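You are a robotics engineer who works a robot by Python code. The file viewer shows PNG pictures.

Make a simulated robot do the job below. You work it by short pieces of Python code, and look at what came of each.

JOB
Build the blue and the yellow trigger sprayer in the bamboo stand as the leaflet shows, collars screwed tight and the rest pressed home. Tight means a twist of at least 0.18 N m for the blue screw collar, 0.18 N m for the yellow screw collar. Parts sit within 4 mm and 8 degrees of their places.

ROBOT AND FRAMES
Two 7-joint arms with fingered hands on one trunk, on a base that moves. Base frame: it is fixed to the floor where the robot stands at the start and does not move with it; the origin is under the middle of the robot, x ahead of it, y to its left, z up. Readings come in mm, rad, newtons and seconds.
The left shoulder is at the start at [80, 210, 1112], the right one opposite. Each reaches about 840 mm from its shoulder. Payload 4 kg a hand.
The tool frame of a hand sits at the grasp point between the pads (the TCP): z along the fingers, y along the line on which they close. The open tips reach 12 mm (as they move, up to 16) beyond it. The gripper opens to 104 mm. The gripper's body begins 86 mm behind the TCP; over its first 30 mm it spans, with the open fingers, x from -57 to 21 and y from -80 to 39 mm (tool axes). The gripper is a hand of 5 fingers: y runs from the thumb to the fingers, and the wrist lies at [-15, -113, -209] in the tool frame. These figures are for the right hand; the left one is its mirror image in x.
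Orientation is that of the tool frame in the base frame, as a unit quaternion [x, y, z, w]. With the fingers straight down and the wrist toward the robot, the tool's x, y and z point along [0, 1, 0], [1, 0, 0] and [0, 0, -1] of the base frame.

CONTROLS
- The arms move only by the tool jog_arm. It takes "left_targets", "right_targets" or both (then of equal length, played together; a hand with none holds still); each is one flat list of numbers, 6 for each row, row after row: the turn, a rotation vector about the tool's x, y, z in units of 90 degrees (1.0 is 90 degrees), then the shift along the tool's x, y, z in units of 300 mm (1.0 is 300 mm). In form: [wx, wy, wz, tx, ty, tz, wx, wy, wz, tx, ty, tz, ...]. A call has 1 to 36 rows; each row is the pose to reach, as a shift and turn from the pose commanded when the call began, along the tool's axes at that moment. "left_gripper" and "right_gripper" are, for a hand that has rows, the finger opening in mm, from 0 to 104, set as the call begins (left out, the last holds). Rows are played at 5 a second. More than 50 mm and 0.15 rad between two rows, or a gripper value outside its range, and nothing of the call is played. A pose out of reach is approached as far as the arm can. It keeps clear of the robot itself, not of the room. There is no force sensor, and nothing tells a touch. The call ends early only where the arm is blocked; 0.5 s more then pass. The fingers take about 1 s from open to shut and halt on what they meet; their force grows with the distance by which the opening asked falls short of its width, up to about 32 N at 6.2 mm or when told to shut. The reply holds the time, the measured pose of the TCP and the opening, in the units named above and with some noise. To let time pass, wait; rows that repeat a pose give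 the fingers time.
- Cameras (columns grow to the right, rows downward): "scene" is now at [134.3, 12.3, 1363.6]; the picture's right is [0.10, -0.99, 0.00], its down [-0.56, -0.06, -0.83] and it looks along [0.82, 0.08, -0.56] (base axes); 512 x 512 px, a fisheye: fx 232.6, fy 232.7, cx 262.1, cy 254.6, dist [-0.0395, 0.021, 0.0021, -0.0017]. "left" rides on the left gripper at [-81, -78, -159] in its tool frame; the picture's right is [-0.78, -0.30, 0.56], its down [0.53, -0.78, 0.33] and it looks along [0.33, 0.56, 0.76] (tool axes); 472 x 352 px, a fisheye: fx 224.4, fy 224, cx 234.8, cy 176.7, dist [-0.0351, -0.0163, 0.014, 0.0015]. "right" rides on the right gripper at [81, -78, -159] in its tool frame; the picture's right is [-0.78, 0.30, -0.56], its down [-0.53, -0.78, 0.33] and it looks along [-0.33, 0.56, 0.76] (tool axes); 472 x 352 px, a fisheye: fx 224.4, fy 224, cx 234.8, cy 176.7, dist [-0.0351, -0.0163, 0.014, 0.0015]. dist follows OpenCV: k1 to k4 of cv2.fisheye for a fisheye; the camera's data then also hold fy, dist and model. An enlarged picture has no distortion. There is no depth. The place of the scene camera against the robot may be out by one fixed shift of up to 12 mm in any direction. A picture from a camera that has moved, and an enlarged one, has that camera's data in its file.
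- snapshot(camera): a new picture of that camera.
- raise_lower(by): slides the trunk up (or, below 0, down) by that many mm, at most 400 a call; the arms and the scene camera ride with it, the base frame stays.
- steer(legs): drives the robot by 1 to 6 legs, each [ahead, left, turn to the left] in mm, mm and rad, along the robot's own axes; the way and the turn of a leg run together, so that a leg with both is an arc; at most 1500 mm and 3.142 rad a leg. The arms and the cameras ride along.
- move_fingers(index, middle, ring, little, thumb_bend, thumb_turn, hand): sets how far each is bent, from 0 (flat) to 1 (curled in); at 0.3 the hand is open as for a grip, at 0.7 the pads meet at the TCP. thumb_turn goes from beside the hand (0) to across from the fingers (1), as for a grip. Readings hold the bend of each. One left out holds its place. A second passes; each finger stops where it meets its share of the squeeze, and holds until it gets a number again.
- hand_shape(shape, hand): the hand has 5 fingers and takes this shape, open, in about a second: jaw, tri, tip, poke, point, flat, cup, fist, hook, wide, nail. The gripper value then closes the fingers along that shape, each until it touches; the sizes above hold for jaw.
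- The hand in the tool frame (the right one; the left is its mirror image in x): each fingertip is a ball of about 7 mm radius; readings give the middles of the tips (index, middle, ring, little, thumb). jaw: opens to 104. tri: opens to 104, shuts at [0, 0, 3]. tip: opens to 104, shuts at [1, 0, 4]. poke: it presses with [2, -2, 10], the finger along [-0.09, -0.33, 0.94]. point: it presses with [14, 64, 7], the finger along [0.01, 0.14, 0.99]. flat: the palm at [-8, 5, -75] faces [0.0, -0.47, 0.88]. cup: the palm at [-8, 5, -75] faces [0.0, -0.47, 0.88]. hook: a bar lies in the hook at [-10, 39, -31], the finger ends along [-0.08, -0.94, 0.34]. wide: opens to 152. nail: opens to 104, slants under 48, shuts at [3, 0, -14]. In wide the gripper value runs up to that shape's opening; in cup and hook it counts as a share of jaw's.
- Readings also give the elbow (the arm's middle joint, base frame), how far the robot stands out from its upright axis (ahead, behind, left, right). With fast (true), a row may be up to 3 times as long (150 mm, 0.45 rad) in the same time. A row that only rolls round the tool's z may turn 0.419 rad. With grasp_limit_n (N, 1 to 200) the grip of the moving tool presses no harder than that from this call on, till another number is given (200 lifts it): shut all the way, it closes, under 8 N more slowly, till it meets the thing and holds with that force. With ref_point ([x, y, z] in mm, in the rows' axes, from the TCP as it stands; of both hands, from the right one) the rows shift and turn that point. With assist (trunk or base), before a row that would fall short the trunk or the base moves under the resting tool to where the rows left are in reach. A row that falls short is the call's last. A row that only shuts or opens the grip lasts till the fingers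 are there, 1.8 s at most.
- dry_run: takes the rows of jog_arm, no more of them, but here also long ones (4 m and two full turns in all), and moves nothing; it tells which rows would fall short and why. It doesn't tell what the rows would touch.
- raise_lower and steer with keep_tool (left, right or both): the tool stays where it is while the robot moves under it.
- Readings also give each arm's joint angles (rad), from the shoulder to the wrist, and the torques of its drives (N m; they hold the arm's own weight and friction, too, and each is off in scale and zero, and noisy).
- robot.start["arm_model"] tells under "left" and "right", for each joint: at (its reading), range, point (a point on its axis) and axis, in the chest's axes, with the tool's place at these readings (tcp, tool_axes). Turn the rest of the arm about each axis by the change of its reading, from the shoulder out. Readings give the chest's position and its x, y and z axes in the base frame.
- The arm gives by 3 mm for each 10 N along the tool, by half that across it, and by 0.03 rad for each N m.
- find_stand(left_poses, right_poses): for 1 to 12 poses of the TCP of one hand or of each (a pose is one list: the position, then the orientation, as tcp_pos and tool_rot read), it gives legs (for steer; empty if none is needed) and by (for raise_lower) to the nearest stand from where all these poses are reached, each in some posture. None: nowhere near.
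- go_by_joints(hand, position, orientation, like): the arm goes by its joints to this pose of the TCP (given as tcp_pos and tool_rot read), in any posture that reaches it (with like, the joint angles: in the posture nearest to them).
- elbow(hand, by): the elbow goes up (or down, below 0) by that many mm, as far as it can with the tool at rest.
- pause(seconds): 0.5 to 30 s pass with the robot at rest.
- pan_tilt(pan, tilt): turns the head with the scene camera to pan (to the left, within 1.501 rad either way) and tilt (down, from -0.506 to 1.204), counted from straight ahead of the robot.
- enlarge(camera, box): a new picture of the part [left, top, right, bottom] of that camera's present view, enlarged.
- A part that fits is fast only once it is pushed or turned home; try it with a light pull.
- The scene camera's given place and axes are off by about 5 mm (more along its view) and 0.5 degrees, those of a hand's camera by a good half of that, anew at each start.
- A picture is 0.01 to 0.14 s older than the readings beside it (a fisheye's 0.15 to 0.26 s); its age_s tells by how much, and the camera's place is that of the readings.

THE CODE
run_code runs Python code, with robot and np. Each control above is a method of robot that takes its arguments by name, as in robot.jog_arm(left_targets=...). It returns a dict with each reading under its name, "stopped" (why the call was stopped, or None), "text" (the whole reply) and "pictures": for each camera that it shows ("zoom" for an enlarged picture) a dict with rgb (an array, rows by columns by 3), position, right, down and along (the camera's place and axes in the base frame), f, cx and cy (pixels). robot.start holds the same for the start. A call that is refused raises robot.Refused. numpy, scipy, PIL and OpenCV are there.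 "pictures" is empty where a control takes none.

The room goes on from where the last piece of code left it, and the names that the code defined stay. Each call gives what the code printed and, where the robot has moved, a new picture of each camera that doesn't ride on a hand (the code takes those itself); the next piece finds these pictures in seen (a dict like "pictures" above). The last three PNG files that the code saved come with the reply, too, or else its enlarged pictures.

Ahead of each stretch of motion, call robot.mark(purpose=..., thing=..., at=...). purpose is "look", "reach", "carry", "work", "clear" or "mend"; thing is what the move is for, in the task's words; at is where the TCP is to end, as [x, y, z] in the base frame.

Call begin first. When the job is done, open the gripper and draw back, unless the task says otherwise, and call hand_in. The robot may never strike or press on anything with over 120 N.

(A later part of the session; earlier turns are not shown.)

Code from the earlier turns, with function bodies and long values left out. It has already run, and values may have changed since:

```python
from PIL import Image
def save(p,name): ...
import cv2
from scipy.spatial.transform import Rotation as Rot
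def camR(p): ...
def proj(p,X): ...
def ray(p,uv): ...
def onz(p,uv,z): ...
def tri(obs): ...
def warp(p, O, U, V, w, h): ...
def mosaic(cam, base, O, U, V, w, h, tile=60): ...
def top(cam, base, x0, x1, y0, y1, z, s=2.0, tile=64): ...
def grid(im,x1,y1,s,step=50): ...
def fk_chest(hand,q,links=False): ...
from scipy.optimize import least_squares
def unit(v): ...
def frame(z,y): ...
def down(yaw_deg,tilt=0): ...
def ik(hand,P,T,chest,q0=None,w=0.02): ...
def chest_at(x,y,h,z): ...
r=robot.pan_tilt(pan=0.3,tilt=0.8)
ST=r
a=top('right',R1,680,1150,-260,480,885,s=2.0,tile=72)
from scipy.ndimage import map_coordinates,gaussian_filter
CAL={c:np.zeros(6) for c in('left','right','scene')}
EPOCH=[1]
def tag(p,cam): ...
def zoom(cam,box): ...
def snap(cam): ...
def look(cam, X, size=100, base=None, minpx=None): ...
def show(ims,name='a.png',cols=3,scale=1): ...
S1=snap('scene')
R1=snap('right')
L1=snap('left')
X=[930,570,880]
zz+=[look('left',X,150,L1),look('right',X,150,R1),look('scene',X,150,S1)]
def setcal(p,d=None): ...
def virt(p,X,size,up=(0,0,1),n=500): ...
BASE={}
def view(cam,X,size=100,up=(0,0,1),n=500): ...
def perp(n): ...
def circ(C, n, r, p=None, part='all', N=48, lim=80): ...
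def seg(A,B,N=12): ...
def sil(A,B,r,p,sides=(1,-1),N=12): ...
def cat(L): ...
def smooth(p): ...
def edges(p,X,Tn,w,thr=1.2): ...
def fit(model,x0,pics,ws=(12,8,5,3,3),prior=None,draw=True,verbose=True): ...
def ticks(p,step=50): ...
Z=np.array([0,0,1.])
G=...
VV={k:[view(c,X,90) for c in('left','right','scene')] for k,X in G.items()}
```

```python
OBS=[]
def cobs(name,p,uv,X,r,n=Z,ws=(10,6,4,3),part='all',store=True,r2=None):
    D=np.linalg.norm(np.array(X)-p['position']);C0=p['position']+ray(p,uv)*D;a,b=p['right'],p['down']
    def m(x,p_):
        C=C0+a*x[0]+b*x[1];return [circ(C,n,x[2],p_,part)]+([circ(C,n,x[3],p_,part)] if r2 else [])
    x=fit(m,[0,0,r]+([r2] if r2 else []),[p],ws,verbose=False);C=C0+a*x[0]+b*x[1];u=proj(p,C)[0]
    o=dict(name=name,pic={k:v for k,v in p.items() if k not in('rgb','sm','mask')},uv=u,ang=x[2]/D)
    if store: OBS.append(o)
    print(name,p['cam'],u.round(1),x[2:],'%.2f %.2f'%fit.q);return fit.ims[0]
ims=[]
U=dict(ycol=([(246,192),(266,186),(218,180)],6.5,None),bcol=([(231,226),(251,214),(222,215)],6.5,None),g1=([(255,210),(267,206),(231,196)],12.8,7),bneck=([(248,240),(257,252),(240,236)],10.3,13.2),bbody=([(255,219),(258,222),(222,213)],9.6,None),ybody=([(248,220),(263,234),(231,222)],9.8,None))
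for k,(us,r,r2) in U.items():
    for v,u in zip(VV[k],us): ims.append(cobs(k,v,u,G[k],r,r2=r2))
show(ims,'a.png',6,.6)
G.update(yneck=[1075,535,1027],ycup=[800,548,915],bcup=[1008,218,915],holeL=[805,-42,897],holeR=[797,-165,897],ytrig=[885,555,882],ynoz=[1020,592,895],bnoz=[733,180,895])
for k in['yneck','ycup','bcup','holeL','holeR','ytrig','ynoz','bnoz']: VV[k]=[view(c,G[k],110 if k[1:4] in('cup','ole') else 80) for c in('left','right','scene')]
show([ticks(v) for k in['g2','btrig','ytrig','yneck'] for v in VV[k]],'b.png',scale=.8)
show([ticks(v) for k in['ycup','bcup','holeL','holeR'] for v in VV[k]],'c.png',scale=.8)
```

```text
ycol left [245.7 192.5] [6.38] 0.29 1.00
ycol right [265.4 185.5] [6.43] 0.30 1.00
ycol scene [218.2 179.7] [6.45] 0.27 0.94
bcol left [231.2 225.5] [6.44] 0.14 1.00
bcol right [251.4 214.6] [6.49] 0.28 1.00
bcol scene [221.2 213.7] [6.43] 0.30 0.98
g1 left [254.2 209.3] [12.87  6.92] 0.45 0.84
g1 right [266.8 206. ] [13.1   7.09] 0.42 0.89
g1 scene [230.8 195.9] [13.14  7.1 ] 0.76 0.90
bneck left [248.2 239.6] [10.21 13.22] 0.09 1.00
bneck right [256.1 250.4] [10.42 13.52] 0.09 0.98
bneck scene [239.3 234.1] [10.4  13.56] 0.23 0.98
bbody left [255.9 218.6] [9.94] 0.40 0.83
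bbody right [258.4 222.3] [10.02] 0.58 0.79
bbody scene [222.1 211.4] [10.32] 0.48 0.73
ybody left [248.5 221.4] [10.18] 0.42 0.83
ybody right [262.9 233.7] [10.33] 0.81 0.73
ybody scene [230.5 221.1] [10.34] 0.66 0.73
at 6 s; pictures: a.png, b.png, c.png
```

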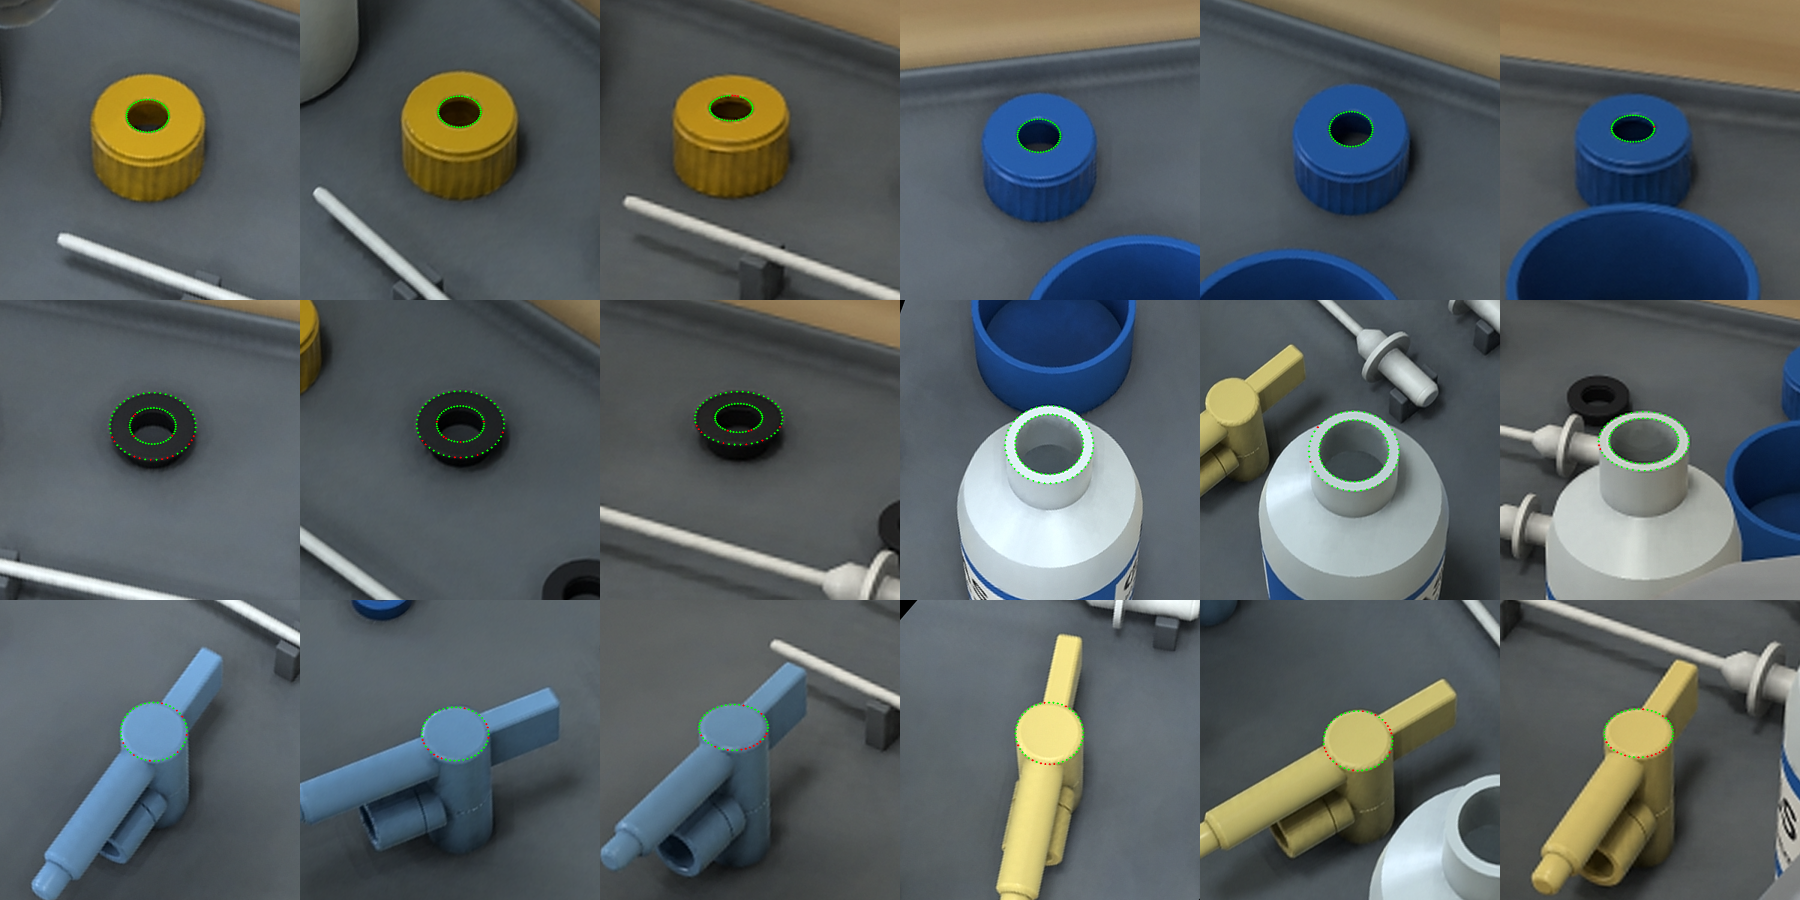

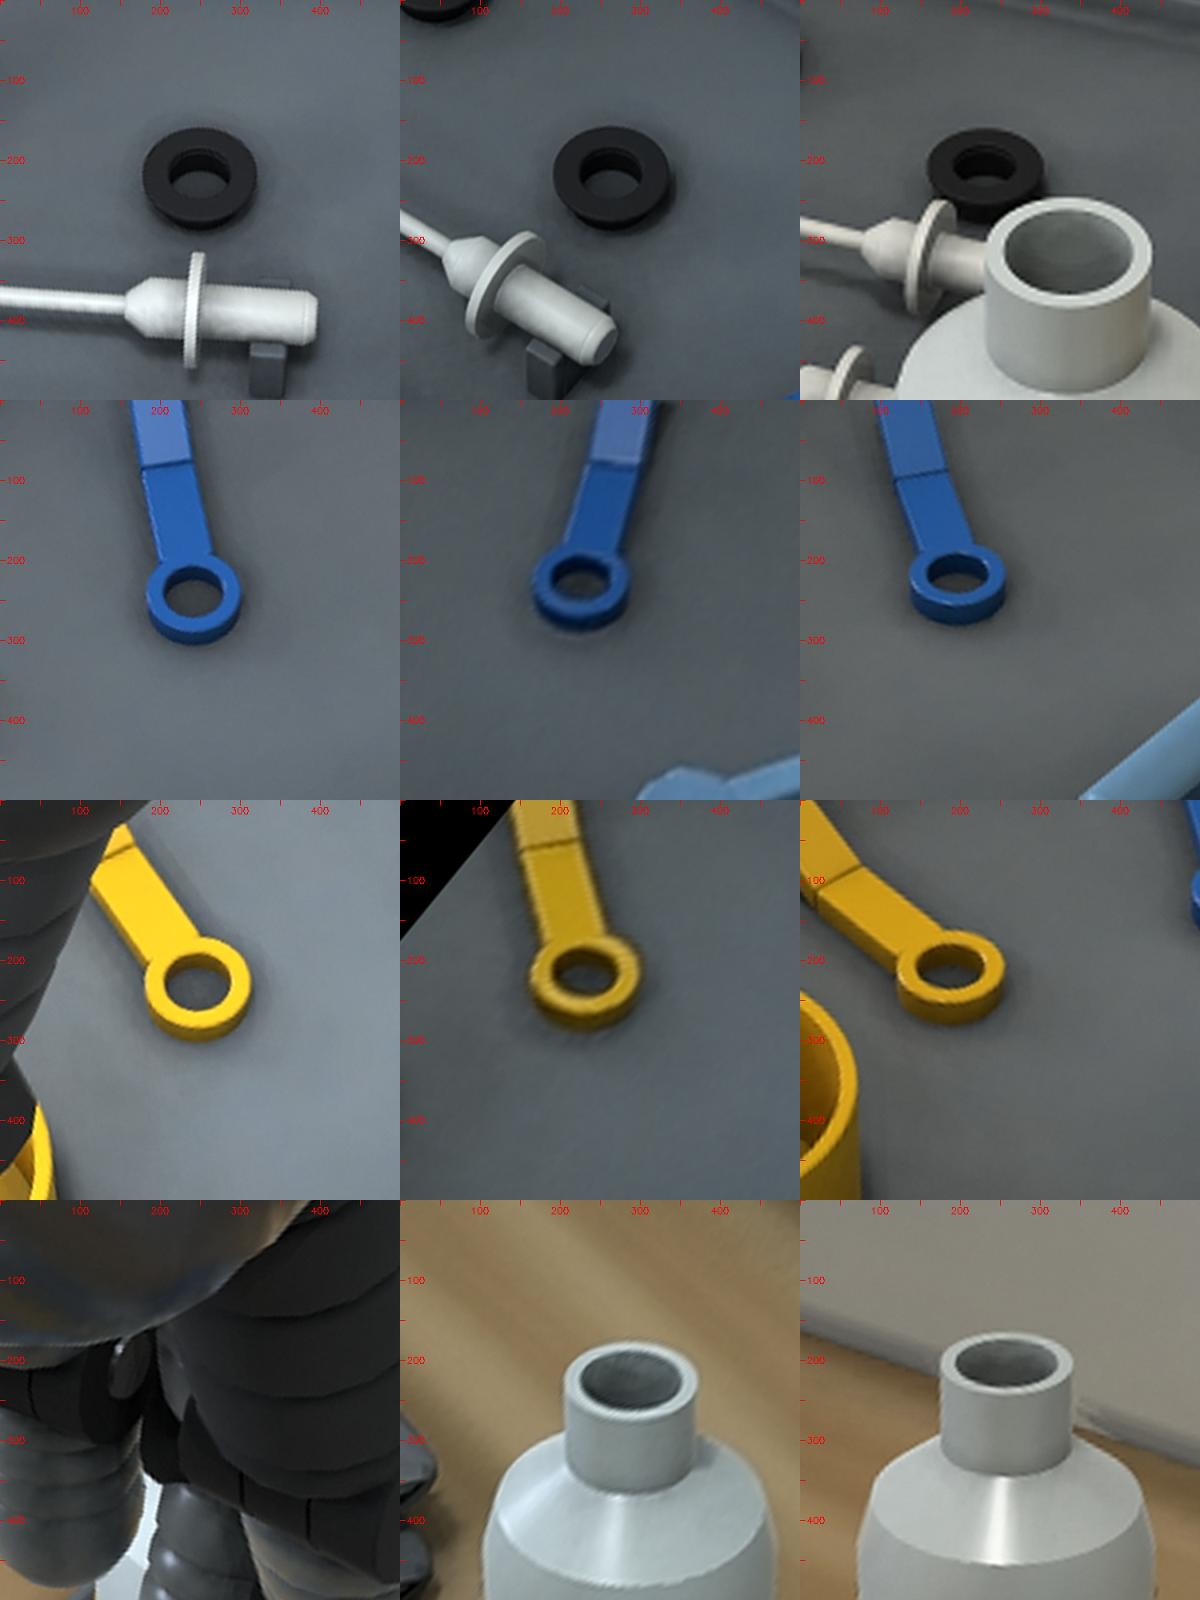

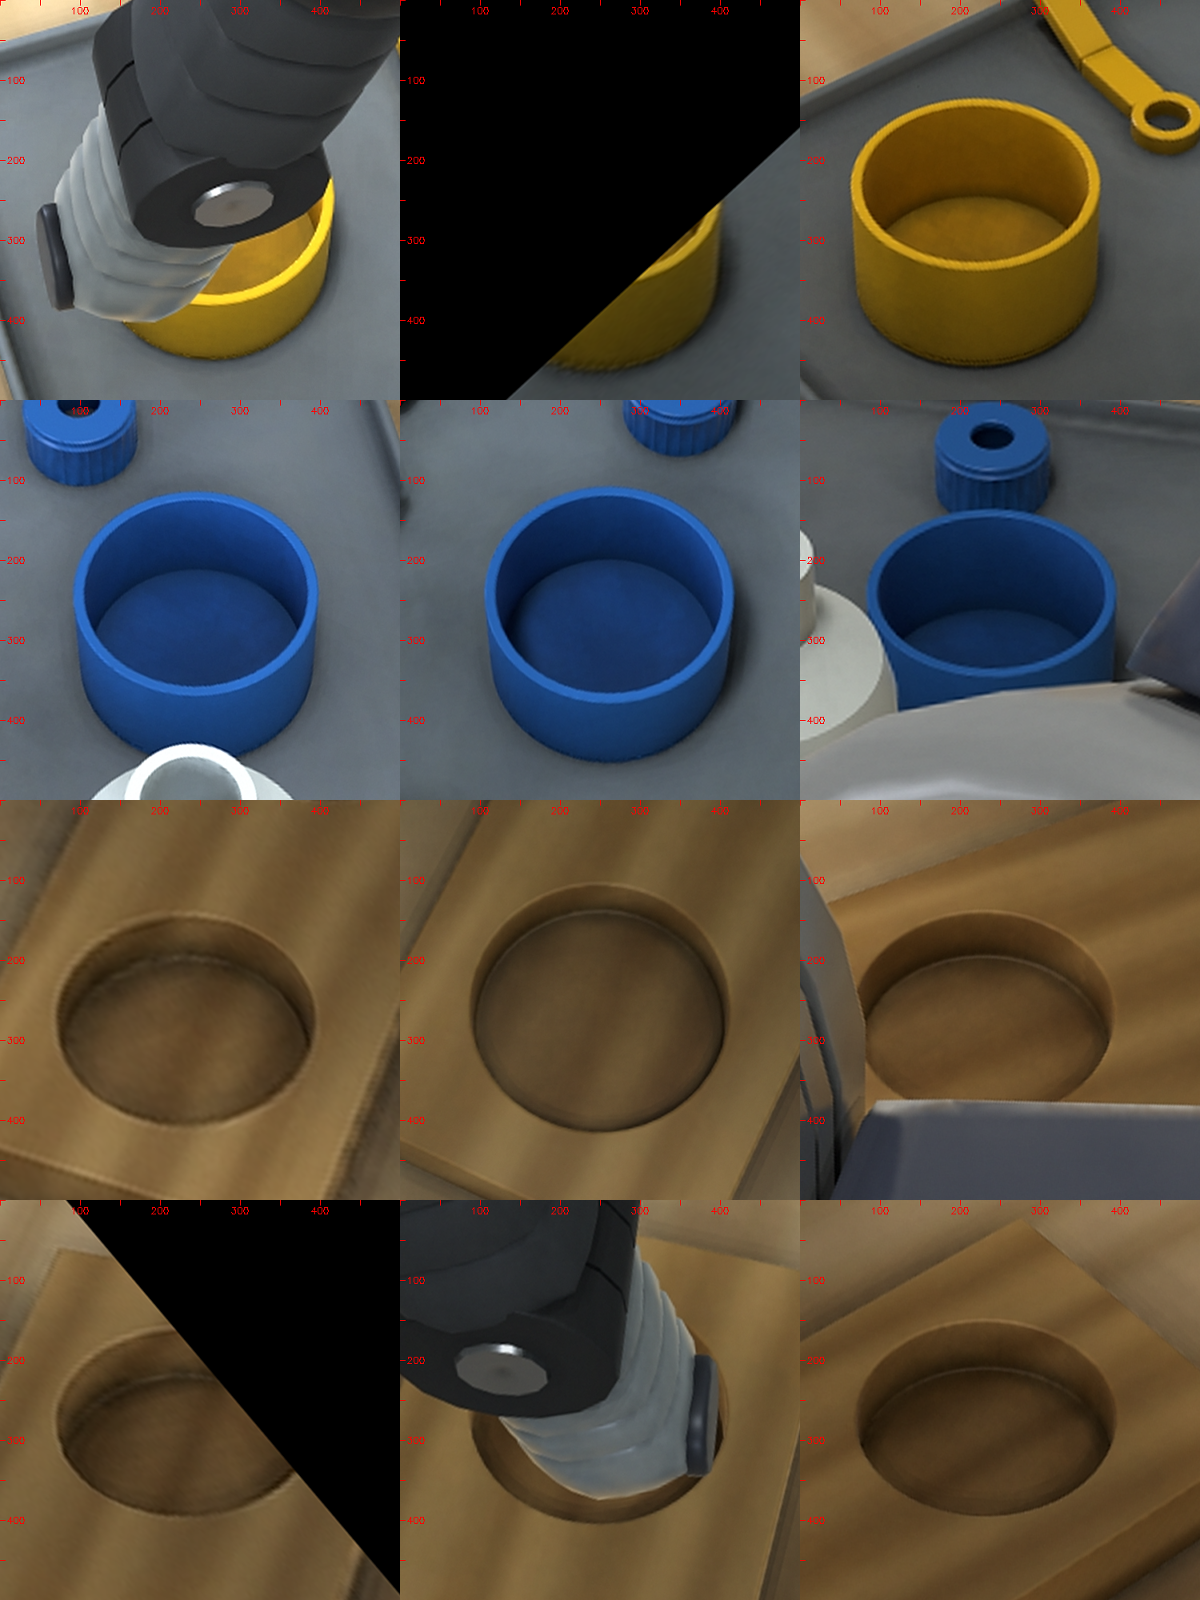

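```python
s=1/.8
U=dict(g2=([(199,172),(210,171),(186,167)],12.9,7),btrig=([(193,189),(181,179),(158,172)],7,None),ytrig=([(198,180),(185,170),(151,164)],7,None),yneck=([None,(231,180),(206,163)],10.3,13.4),
ycup=([None,None,(175,185)],31,34),bcup=([(196,193),(209,195),(192,193)],31,34),holeL=([(186,219),(200,207),(185,212)],35.5,None),holeR=([None,None,(186,217)],35.5,None))
ims=[]
for k,(us,r,r2) in U.items():
    for v,u in zip(VV[k],us):
        if u: ims.append(cobs(k,v,(u[0]*s,u[1]*s),G[k],r,r2=r2,ws=(7,5,4,3)))
show(ims,'a.png',6,.6)
def BA(sp=.35,sr=.0012,verbose=True):
    names=sorted({o['name'] for o in OBS});names=[n for n in names if sum(o['name']==n for o in OBS)>1]
    ob=[o for o in OBS if o['name'] in names];eps=sorted({(o['pic']['cam'],o['pic']['ep']) for o in ob});cams=list(CAL)
    X0=[tri([(setcal(o['pic']),o['uv']) for o in ob if o['name']==n])[0] for n in names]
    R0_=[np.mean([o['ang']*np.linalg.norm(X-o['pic']['position']) for o in ob if o['name']==n]) for n,X in zip(names,X0)]
    x0=np.r_[np.concatenate([CAL[c] for c in cams]),np.zeros(6*len(eps)),np.c_[X0,R0_].ravel()];k=18+6*len(eps)
    pri=np.r_[[2.5]*3,[.004]*3,[2.5]*3,[.004]*3,[7]*3,[.007]*3,([sp]*3+[sr]*3)*len(eps)]
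    ix=[(cams.index(o['pic']['cam'])*6,18+6*eps.index((o['pic']['cam'],o['pic']['ep'])),k+4*names.index(o['name'])) for o in ob]
    def f(x,raw=False):
        out=[]
        for o,(a,b,c) in zip(ob,ix):
            p=setcal(o['pic'],x[a:a+6]+x[b:b+6]);X=x[c:c+3];D=np.linalg.norm(X-p['position'])
            e=(proj(p,X)[0]-o['uv'])/p['f'];out.append(np.r_[e*D if raw else e/.0003,(o['ang']*D-x[c+3])/(.12+D*.0001)*(not raw)])
        return np.array(out) if raw else np.r_[np.concatenate(out),x[:k]/pri]
    sol=least_squares(f,x0,x_scale=np.r_[pri,np.ones(4*len(names))],loss='soft_l1',f_scale=2);x=sol.x
    sd=np.sqrt(np.diag(np.linalg.pinv(sol.jac.T@sol.jac)))
    for i,c in enumerate(cams):
        CAL[c]=x[6*i:6*i+6]
        if verbose: print(c,x[6*i:6*i+3],x[6*i+3:6*i+6]*1000,'sd',sd[6*i:6*i+3],sd[6*i+3:6*i+6]*1000)
    rr=f(x,True)
    if verbose:
        for j,e in enumerate(eps): print(e,x[18+6*j:21+6*j],x[21+6*j:24+6*j]*1000)
    for j,n in enumerate(names):
        G[n]=x[k+4*j:k+4*j+3]
        if verbose: print(n,x[k+4*j:k+4*j+4],sd[k+4*j:k+4*j+3],np.array([np.linalg.norm(r_[:2]) for r_,o in zip(rr,ob) if o['name']==n]))
    for o in OBS: setcal(o['pic'])
BA()
```

```text
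g2 left [249.  216.3] [12.9   6.94] 0.56 0.85
g2 right [263.4 215.6] [13.13  7.11] 0.45 0.90
g2 scene [230.8 207.1] [13.18  7.15] 0.70 0.86
btrig left [241.3 239.4] [6.78] 0.22 1.00
btrig right [225.4 223.5] [6.72] 0.53 0.85
btrig scene [196.5 216.6] [6.78] 0.24 1.00
ytrig left [246.6 227.1] [6.68] 0.19 1.00
ytrig right [230.9 214.7] [6.68] 0.36 0.98
ytrig scene [187.3 207.7] [6.79] 0.24 1.00
yneck right [288.4 225. ] [10.14 13.35] 0.23 0.98
yneck scene [257.8 203.3] [10.25 13.35] 0.27 1.00
ycup scene [218.7 226.6] [31.26 34.37] 0.32 1.00
bcup left [244.5 237.7] [30.76 33.74] 0.22 1.00
bcup right [261.  239.3] [31.23 34.28] 0.15 1.00
bcup scene [238.9 237.5] [31.3  34.41] 0.28 0.99
holeL left [231.8 271.6] [35.43] 0.36 0.98
holeL right [248.9 257.3] [35.63] 0.25 0.98
holeL scene [228.9 265.8] [35.73] 0.29 0.83
holeR scene [232.  269.2] [35.67] 0.27 0.98
left [-0.79  0.17 -5.31] [-1.95 -3.01  0.59] sd [2.1  2.02 2.64] [2.94 2.99 2.77]
right [-1.49 -0.98  3.63] [-1.5   3.3   0.44] sd [2.3  1.86 2.7 ] [2.88 3.06 2.78]
scene [0.88 2.93 2.11] [-2.79  5.57 -2.94] sd [2.09 3.58 3.46] [3.16 3.18 2.99]
('left', 1) [-0.02  0.   -0.07] [-0.17 -0.26  0.05]
('right', 1) [-0.03 -0.02  0.06] [-0.13  0.28  0.04]
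('scene', 1) [0.   0.01 0.01] [-0.08  0.15 -0.08]
bbody [925.3  441.39 914.12  10.35] [4.72 4.43 8.86] [0.04 0.05 0.08]
bcol [1109.8   227.29  885.2     6.61] [7.45 2.65 9.36] [0.18 0.12 0.1 ]
bcup [1018.9   216.41  903.06   31.86] [6.02 2.51 9.01] [0.07 0.05 0.07]
bneck [ 894.7   254.78 1018.66   10.5 ] [4.13 2.31 7.12] [0.02 0.01 0.02]
btrig [950.16 540.99 868.74   6.92] [5.18 5.94 9.67] [0.04 0.06 0.07]
g1 [1112.34  388.43  872.53   13.37] [7.54 3.92 9.61] [0.03 0.05 0.04]
g2 [1082.61  319.96  872.55   13.37] [7.05 3.15 9.57] [0.03 0.02 0.02]
holeL [807.88 -44.32 885.37  36.22] [3.29 4.83 9.26] [0.06 0.02 0.04]
ybody [917.52 340.8  914.31  10.53] [4.57 3.16 8.8 ] [0.08 0.08 0.12]
ycol [1101.08  457.92  884.72    6.63] [7.39 4.81 9.44] [0.02 0.02 0.01]
yneck [1091.04  538.68 1018.91   10.38] [7.16 5.87 7.35] [0.02 0.03]
ytrig [890.78 569.11 868.15   6.92] [4.39 6.35 9.68] [0.05 0.01 0.09]
at 6 s; pictures: a.png
```

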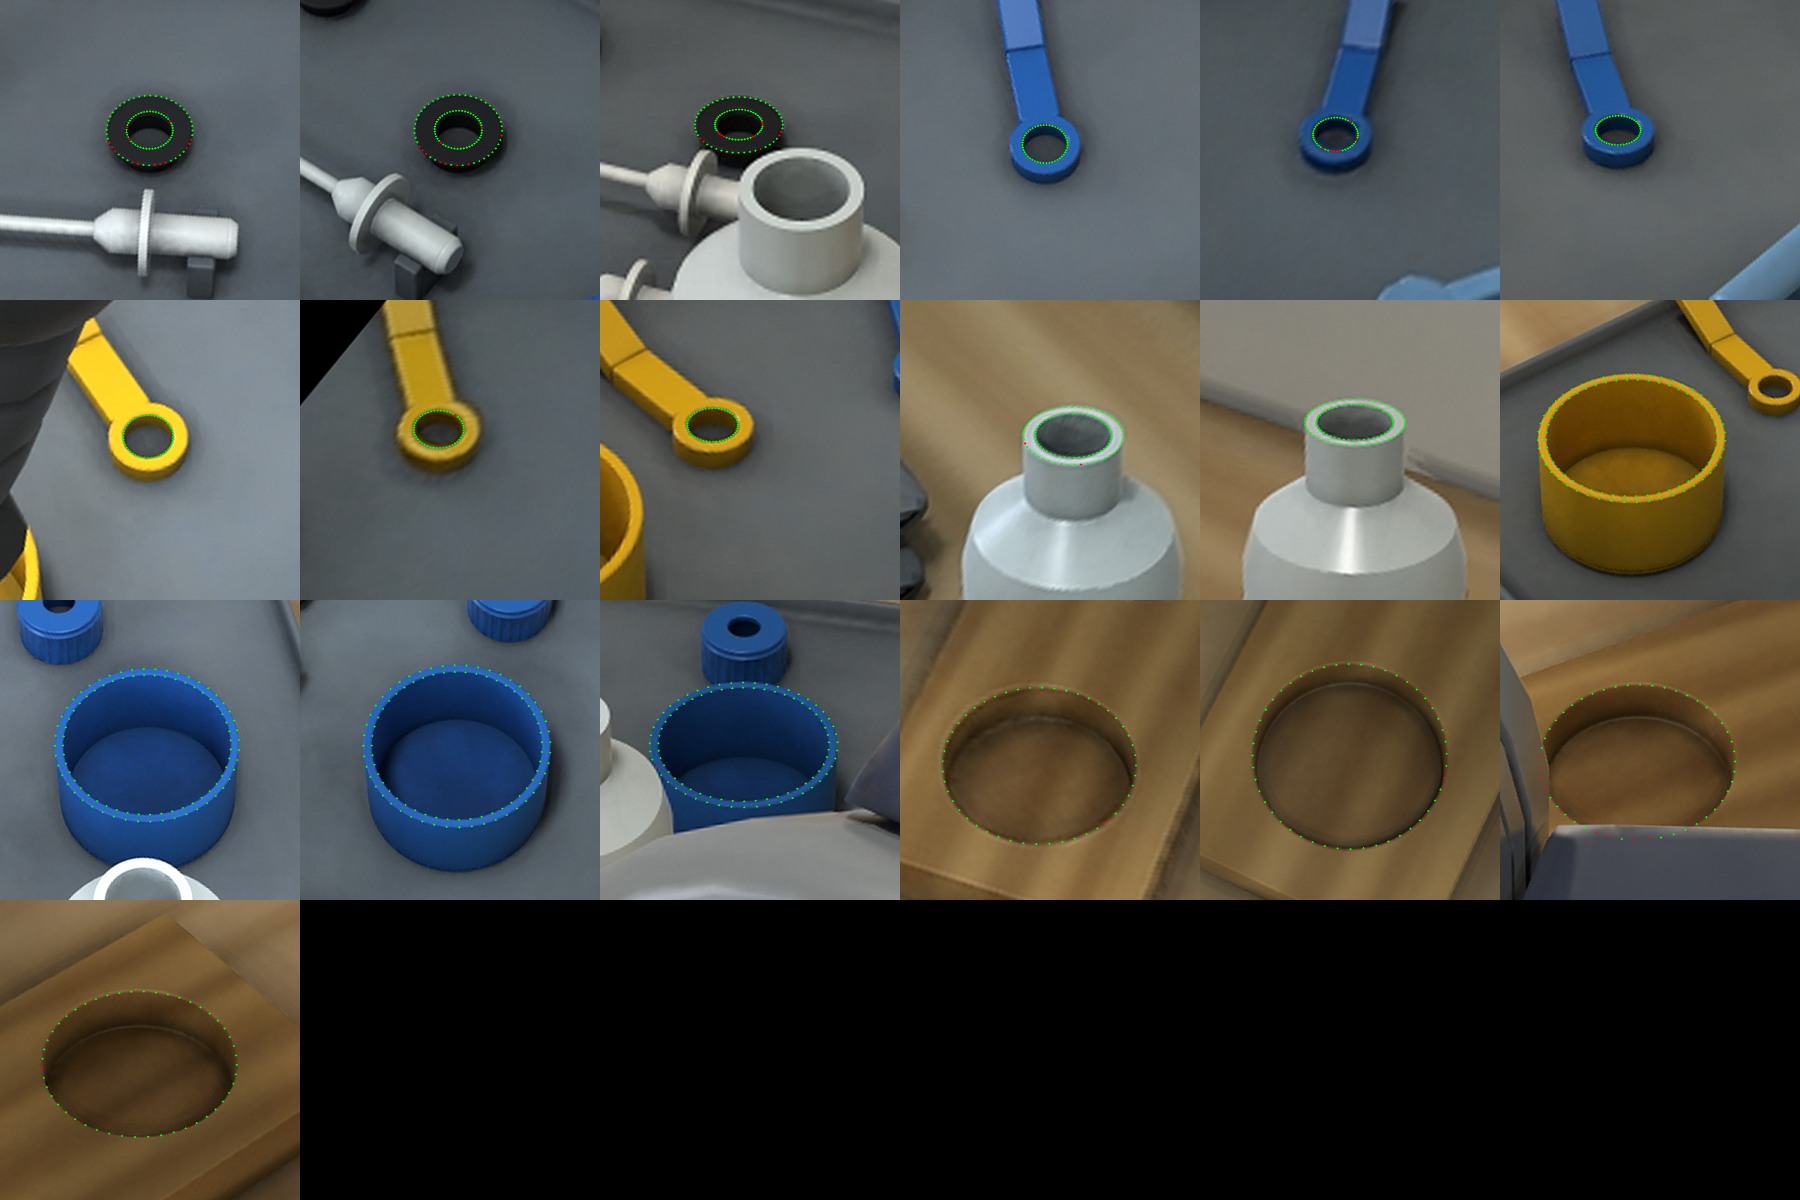

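```python
def pose(r,h): return np.array(r[h+'_tcp_pos'],float),Rot.from_quat(r[h+'_tool_rot']).as_matrix()
P,T=pose(ST,'left');Pr,Tr=pose(ST,'right')
a=view('scene',P+T@[-20,-25,-90],300,n=700);b=view('right',P+T@[0,0,-60],200,n=700) if False else view('scene',Pr+Tr@[81,-78,-159],120,n=700)
show([ticks(a),ticks(b)],'a.png')
print(proj(a,[P,P+T@[-81,-78,-159],P+T@[15,-113,-209]]))
for yaw in(45,55,65):
  for z in(990,897):
    q,e,an,pts=ik('right',[1019,216,z],down(yaw),(np.array(ST['chest position']),np.array(ST['chest axes']).T),q0=[0.3,1.3,-1,.8,1,-1.2,0]);print(yaw,z,q,round(e,1),pts[3].round())
```

```text
[[349.8  517.96]
 [392.44 191.84]
 [114.14  43.83]]
45 990 [-0.29  1.5  -0.89  0.33  1.09 -1.08 -0.32] 0.0 [ 697.  -30. 1148.]
45 897 [-0.32  1.36 -0.91  0.25  1.12 -0.91 -0.4 ] 0.0 [ 688.  -24. 1108.]
55 990 [-0.36  1.56 -0.8   0.1   1.18 -1.1  -0.66] 0.2 [ 694.  -10. 1166.]
55 897 [-0.38  1.43 -0.78  0.03  1.21 -0.94 -0.77] 1.4 [ 687.   -4. 1126.]
65 990 [-0.36  1.58 -0.74  0.03  1.23 -1.14 -0.89] 5.8 [ 694.   -8. 1171.]
65 897 [-0.36  1.43 -0.72  0.03  1.24 -0.99 -0.98] 8.2 [ 688.   -8. 1125.]
at 6 s; pictures: a.png
```

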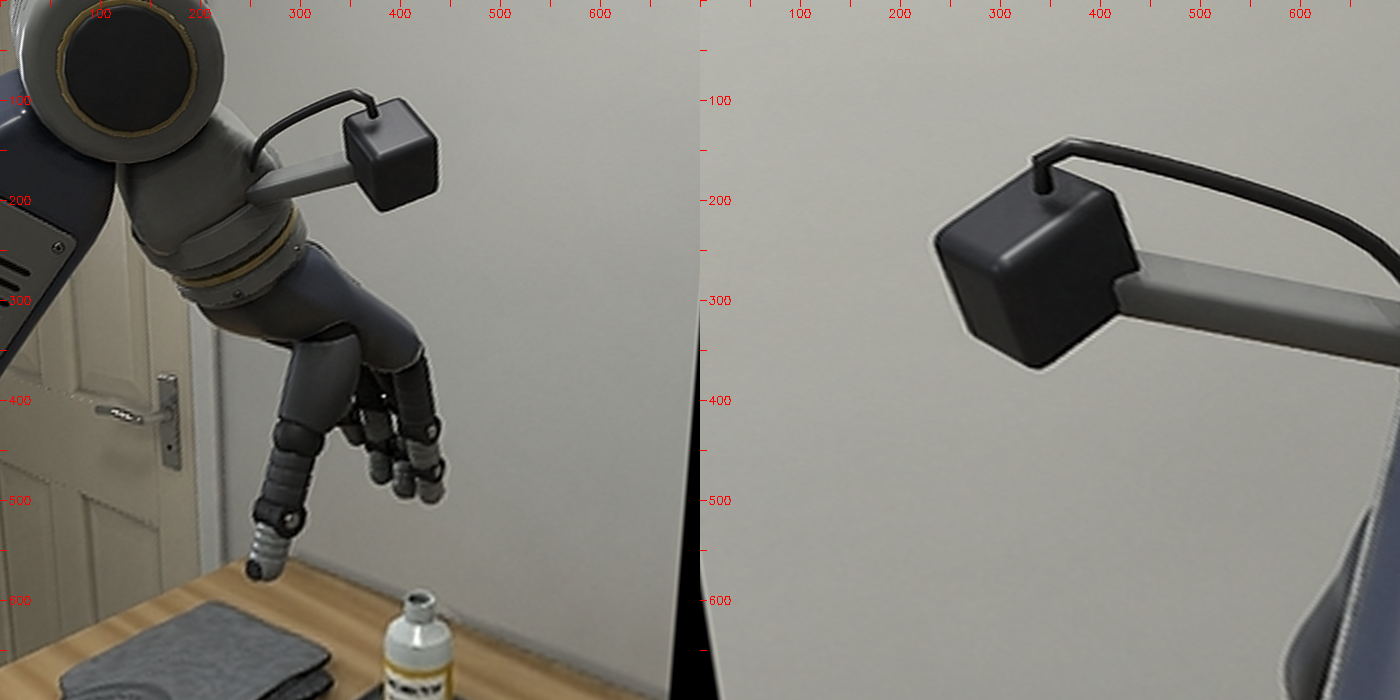

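```python
from scipy.spatial.transform import Slerp
def upd(r):
    global ST
    if 'left_tcp_pos' in r: ST=r
    EPOCH[0]+=1
    if r.get('stopped'): print('STOPPED:',r['stopped'])
    return r
def cur(h): return pose(ST,h)
def chest(): return np.array(ST['chest position']),np.array(ST['chest axes']).T
def ang(T1,T2): return np.linalg.norm(Rot.from_matrix(T1.T@T2).as_rotvec())
def dense(h,wps,blend,start=None):
    W=[(start or cur(h))+(None,)]
    for w in wps: W.append((np.array(w[0],float),W[-1][1] if w[1] is None else w[1],w[2] if len(w)>2 else None))
    n=len(W)-1;K=200;u=np.linspace(0,n,n*K+1);Ps=np.array([w[0] for w in W])
    P=np.stack([np.interp(u,np.arange(n+1),Ps[:,k]) for k in range(3)],1)
    Q=Slerp(np.arange(n+1),Rot.from_matrix(np.array([w[1] for w in W])))(u).as_quat()
    for i in range(1,len(Q)):
        if Q[i]@Q[i-1]<0: Q[i]=-Q[i]
    V=np.array([W[min(int(np.ceil(x-1e-9)) or 1,n)][2] or 0 for x in u],float)
    for i in range(1,n):
        l1=max(np.linalg.norm(Ps[i]-Ps[i-1]),1e-6);l2=max(np.linalg.norm(Ps[i+1]-Ps[i]),1e-6);b=min(blend,l1*.5,l2*.5)
        a=i*K-int(K*b/l1);c=i*K+int(K*b/l2)
        if c-a>3:
            t=np.interp(np.arange(a,c+1),[a,i*K,c],[0,.5,1])[:,None]
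            for A in(P,Q): A[a:c+1]=(1-t)**2*A[a]+2*t*(1-t)*A[i*K].copy()+t*t*A[c]
    return P,Rot.from_quat(Q),V
def timing(P,R,V,v,w):
    dp=np.linalg.norm(np.diff(P,axis=0),axis=1);da=(R[:-1].inv()*R[1:]).magnitude()
    vv=np.where(V[1:]>0,V[1:],v);return np.r_[0,np.cumsum(np.maximum(dp/vv,da/w)+1e-9)]
def ease(S,N=None):
    e=1.0 if S>3 else 0.
    N=N or max(1,int(np.ceil(S+e)));k=np.arange(1,N+1);wt=np.ones(N)
    if S>3: wt[0]=wt[-1]=.5
    return np.cumsum(wt)/wt.sum()*S
def plan(moves,v=42,w=.13,blend=50,start=None):
    D={h:dense(h,wps,blend,start and start.get(h)) for h,wps in moves.items()};TM={h:timing(*D[h],v,w) for h in D}
    N=max(len(ease(TM[h][-1])) for h in D);out={}
    for h,(P,R,V) in D.items():
        s=ease(TM[h][-1],N);i=np.interp(s,TM[h],np.arange(len(P)))
        out[h]=(np.stack([np.interp(i,np.arange(len(P)),P[:,k]) for k in range(3)],1),Slerp(np.arange(len(P)),R)(np.clip(i,0,len(P)-1)).as_matrix())
    return out
def rows(P0,T0,Ps,Ts):
    return np.c_[Rot.from_matrix(np.einsum('ji,njk->nik',T0,Ts)).as_rotvec()/(np.pi/2),(Ps-P0)@T0/300]
def dry(moves,**kw):
    pl=plan(moves,**kw);a={h+'_targets':rows(*cur(h),*pl[h])[-36:].ravel().tolist() for h in pl}
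    r=robot.dry_run(**a);print(len(list(pl.values())[0][0]),'rows:',r['text']);return r
def go(moves,grip=None,limit=None,hold=0,quiet=False,**kw):
    pl=plan(moves,**kw);ref={h:cur(h) for h in pl}
    if hold: pl={h:(np.r_[P,[P[-1]]*hold],np.r_[T,[T[-1]]*hold]) for h,(P,T) in pl.items()}
    N=len(list(pl.values())[0][0])
    for k in range(0,N,36):
        a={h+'_targets':rows(*ref[h],pl[h][0][k:k+36],pl[h][1][k:k+36]).ravel().tolist() for h in pl}
        if k==0:
            for h,g in(grip or {}).items(): a[h+'_gripper']=float(g)
            if limit: a['grasp_limit_n']=limit
        r=upd(robot.jog_arm(**a));ref={h:(pl[h][0][k:k+36][-1],pl[h][1][k:k+36][-1]) for h in pl}
        if r.get('stopped'): break
    if not quiet:
        for h in pl:
            P,T=cur(h);print(h,'t',ST['t'],'rows',N,'at',P,'err',P-pl[h][0][-1],'rot',Rot.from_matrix(T@pl[h][1][-1].T).as_rotvec()*1000,'open',ST[h+'_opening'])
    return r
def status(h):
    print(h,ST[h+'_shape'],'open',ST[h+'_opening'],'bend',ST[h+'_bend'],'\n tips',ST[h+'_fingertips'],'\n q',ST[h+'_joint angles'],'tq',ST[h+'_joint torques'],'elbow',ST[h+'_elbow'],'chest',ST['chest position'])
def quat(T): return Rot.from_matrix(T).as_quat().tolist()
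def jline(h,q1,n=9):
    q0=np.array(ST[h+'_joint angles']);cp,cR=chest()
    for t in np.linspace(0,1,n):
        P,T,pts,_=fk_chest(h,q0+(q1-q0)*t,True);print((cR@P+cp).round(),'elbow',(cR@pts[3]+cp).round(),'wrist',(cR@pts[5]+cp).round())
q,e,an,pts=ik('right',[1010,205,1090],down(45),chest(),q0=[0.0,1.3,-1.2,.6,1.2,-1.2,-.3]);print(q,e);jline('right',q);qR=q
ycup=onz(VV['ycup'][2]  and setcal(VV['ycup'][2]),(218.7,226.6),G['bcup'][2]);print(ycup);G['ycup']=ycup
G['holeR']=onz(setcal(VV['holeR'][2]),(232,269.2),G['holeL'][2]);print(G['holeR'],np.linalg.norm(G['holeR']-G['holeL']))
dry({'left':[(ycup+[0,0,90],down(10)),(ycup,None)]})
```

```text
[-0.27  1.67 -0.88  0.34  1.12 -1.25 -0.29] 0.008429172209092775
[ 815.   29. 1257.] elbow [ 596.  143. 1213.] wrist [ 701.   20. 1467.]
[ 859.   68. 1307.] elbow [ 615.  125. 1209.] wrist [ 705.   59. 1488.]
[ 890.  121. 1333.] elbow [ 633.  106. 1206.] wrist [ 716.  100. 1495.]
[ 913.  175. 1330.] elbow [ 650.   85. 1203.] wrist [ 736.  138. 1486.]
[ 932.  220. 1299.] elbow [ 664.   63. 1201.] wrist [ 766.  168. 1463.]
[ 949.  246. 1249.] elbow [ 676.   39. 1199.] wrist [ 805.  184. 1429.]
[ 966.  251. 1191.] elbow [ 686.   15. 1198.] wrist [ 851.  181. 1387.]
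[ 985.  237. 1135.] elbow [ 694.  -10. 1198.] wrist [ 897.  158. 1342.]
[1010.  205. 1090.] elbow [ 699.  -35. 1198.] wrist [ 940.  114. 1299.]
[803.05 557.41 903.06]
[ 800.17 -169.14  885.37] 125.06215906630962
11 rows: every row is in reach
left fingertips at the last pose, as now bent (base frame): [[862.0, 561.0, 901.0], [860.0, 578.0, 900.0], [858.0, 595.0, 904.0], [852.0, 609.0, 923.0], [746.0, 547.0, 901.0]]
at 6 s; pictures: scene
```

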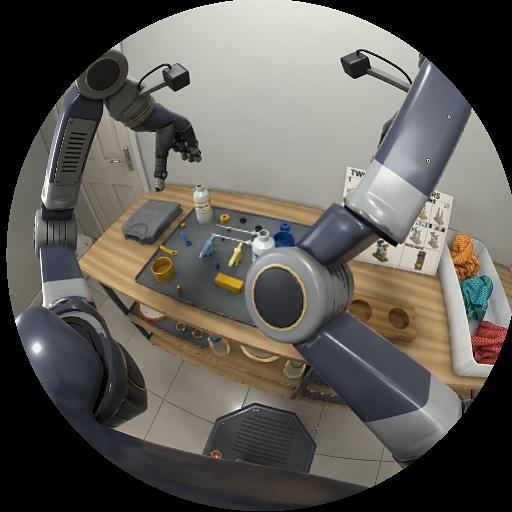

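```python
robot.mark(purpose='reach',thing='yellow cup',at=[803,557,903])
upd(robot.hand_shape(shape='tri',hand='left'))
go({'left':[(G['ycup']+[0,0,95],down(10))]})
status('left')
robot.mark(purpose='reach',thing='blue cup',at=[1019,216,903])
upd(robot.hand_shape(shape='tri',hand='right'))
upd(robot.go_by_joints(hand='right',position=[1010,205,1090],orientation=quat(down(45)),like=qR.tolist()))
status('right');print(cur('right'))
show([snap('left'),snap('right')],'a.png')
```

```text
left t 9.6 rows 9 at [ 804.1  557.8 1000.1] err [1.05 0.39 2.04] rot [-0.    0.   -6.02] open 102.2
left tri open 102.2 bend [0.31, 0.3, 0.95, 0.96, 0.3, 0.97] 
 tips [[-7.9, 58.1, 2.9], [8.2, 58.1, 4.2], [25.6, -6.0, -54.6], [36.2, -9.5, -60.9], [0.1, -60.1, 1.7]] 
 q [1.539, 1.223, -1.162, 1.792, 1.086, -1.407, 0.302] tq [0.66, 12.6, 3.49, 2.3, -0.18, 0.6, 0.14] elbow [428.8, 616.3, 1072.9] chest [335.0, 128.9, 1181.1]
right tri open 102.4 bend [0.31, 0.3, 0.95, 0.96, 0.3, 0.97] 
 tips [[7.8, 58.3, 3.3], [-8.5, 59.5, 4.4], [-25.0, -7.0, -55.1], [-37.9, -9.2, -61.9], [-0.2, -60.1, 1.9]] 
 q [-0.272, 1.663, -0.813, 0.361, 1.049, -1.276, -0.283] tq [-0.24, 17.92, 1.55, 4.42, 0.19, 0.76, 0.23] elbow [698.6, -36.5, 1192.1] chest [336.6, 129.3, 1176.1]
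(array([1010.2,  205.5, 1089.2]), array([[-0.71,  0.71,  0.01],
       [ 0.71,  0.71, -0.  ],
       [-0.  ,  0.  , -1.  ]]))
at 15 s; pictures: scene, a.png
```

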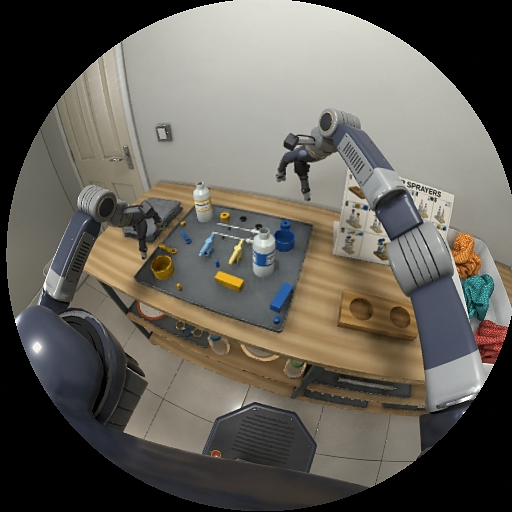

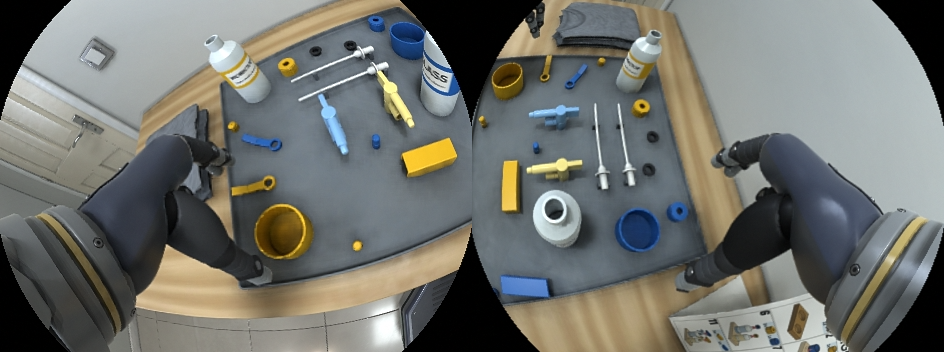

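```python
RAD=dict(ycol=(6.55,None),bcol=(6.55,None),g1=(13.2,7.1),g2=(13.2,7.1),bneck=(10.4,13.5),yneck=(10.4,13.5),bbody=(10.3,None),ybody=(10.3,None),btrig=(6.85,None),ytrig=(6.85,None),ycup=(31.5,34.5),bcup=(31.5,34.5),holeL=(36,None),holeR=(36,None))
def search(p,X,Tn,rng=50):
    im=smooth(p);gx=np.stack([cv2.Sobel(im[...,k],cv2.CV_32F,1,0) for k in range(3)],-1);gy=np.stack([cv2.Sobel(im[...,k],cv2.CV_32F,0,1) for k in range(3)],-1)
    uv=proj(p,X);t=proj(p,X+Tn*.05)-uv;t/=np.linalg.norm(t,axis=1,keepdims=True)+1e-12;H,W=im.shape[:2]
    o=np.arange(-rng,rng+1,2);sc=np.zeros((len(o),len(o)))
    for q,tt in zip(uv,t):
        ii=np.clip((q[1]+o).round().astype(int),0,H-1);jj=np.clip((q[0]+o).round().astype(int),0,W-1)
        g=np.linalg.norm(-tt[1]*gx[np.ix_(ii,jj)]+tt[0]*gy[np.ix_(ii,jj)],axis=-1);sc+=np.sqrt(np.minimum(g,60))
    sc=gaussian_filter(sc,.7)*np.exp(-.05*(o[:,None]**2+o[None]**2)/rng**2);i,j=np.unravel_index(sc.argmax(),sc.shape);return np.array([o[j],o[i]])
def visible(cam,X,mx=1.05):
    if BASE.get(cam,{}).get('ep')!=EPOCH[0]: BASE[cam]=snap(cam)
    b=BASE[cam];uv=proj(b,X)[0];H,W=b['rgb'].shape[:2]
    return 15<uv[0]<W-15 and 15<uv[1]<H-15 and np.arccos(unit(np.array(X)-b['position'])@b['along'])<mx
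def reobs(names,cams=('left','right','scene'),rng=50,name='a.png',minq=.7):
    ims=[]
    for k in names:
        r,r2=RAD[k]
        for c in cams:
            if not visible(c,G[k],.98): continue
            v=view(c,G[k],max(70,3.2*r));d=search(v,*cat([circ(G[k],Z,q) for q in(r,r2) if q]),rng)
            im=cobs(k,v,proj(v,G[k])[0]+d,G[k],r,r2=r2,ws=(7,5,4,3))
            if fit.q[1]<minq or fit.q[0]>.85: OBS.pop();cv2.line(im,(0,0),(499,499),(255,0,0),3)
            ims.append(im)
    if ims: show(ims,name,8,.45)
OBS[:]=[o for o in OBS]
reobs(list(RAD),rng=60)
```

```text
ycol left [250.8 248.2] [6.7] 0.17 1.00
ycol right [232.2 232.3] [6.66] 0.30 1.00
ycol scene [256.9 238.5] [6.69] 0.54 0.83
bcol left [257.  243.8] [6.51] 0.44 0.96
bcol right [233.8 248.3] [6.74] 0.26 0.90
bcol scene [254.9 238.5] [6.59] 0.34 0.94
g1 left [253.7 247.1] [13.45  7.23] 0.27 0.94
g1 right [231.3 236.2] [13.45  7.23] 0.39 0.93
g1 scene [255.5 237.9] [13.4   7.12] 0.70 0.74
g2 left [256.1 246.4] [13.44  7.22] 0.23 0.96
g2 right [231.3 241.1] [13.44  7.25] 0.43 0.93
g2 scene [255.  238.7] [13.39  7.18] 0.56 0.83
bneck right [232.  262.3] [10.58 13.69] 0.11 1.00
bneck scene [253.4 241.5] [10.49 13.68] 0.23 0.99
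yneck left [248.7 242.7] [10.57 13.69] 0.16 1.00
yneck right [233.6 229.2] [10.47 13.61] 0.15 0.99
yneck scene [257.4 239.4] [10.41 13.6 ] 0.28 0.99
bbody left [253.2 253.1] [10.72] 0.65 0.90
bbody right [238.1 231.2] [10.72] 0.48 0.65
bbody scene [256.6 240.9] [10.48] 0.86 0.62
ybody left [257.7 250.3] [10.69] 0.68 0.83
ybody right [237.5 230.4] [10.55] 0.42 0.79
ybody scene [254.3 241.1] [10.61] 0.82 0.65
btrig left [246.1 251.3] [7.06] 0.23 1.00
btrig right [238.7 227.4] [6.95] 0.13 1.00
btrig scene [256.8 240.2] [6.88] 0.37 1.00
ytrig left [243.3 250.9] [7.03] 0.17 1.00
ytrig right [240.3 225.3] [6.93] 0.18 0.96
ytrig scene [257.1 239.8] [6.92] 0.20 1.00
ycup left [244.  245.9] [31.85 35.01] 0.11 0.98
ycup scene [254.7 243.4] [31.76 34.89] 0.24 0.98
bcup right [238.3 252.6] [32.07 35.2 ] 0.17 1.00
bcup scene [252.8 243.5] [31.88 35.05] 0.32 0.99
holeL scene [249.3 246.6] [36.28] 0.25 0.94
holeR scene [249.1 246. ] [36.21] 0.25 0.96
at 15 s; pictures: a.png
```

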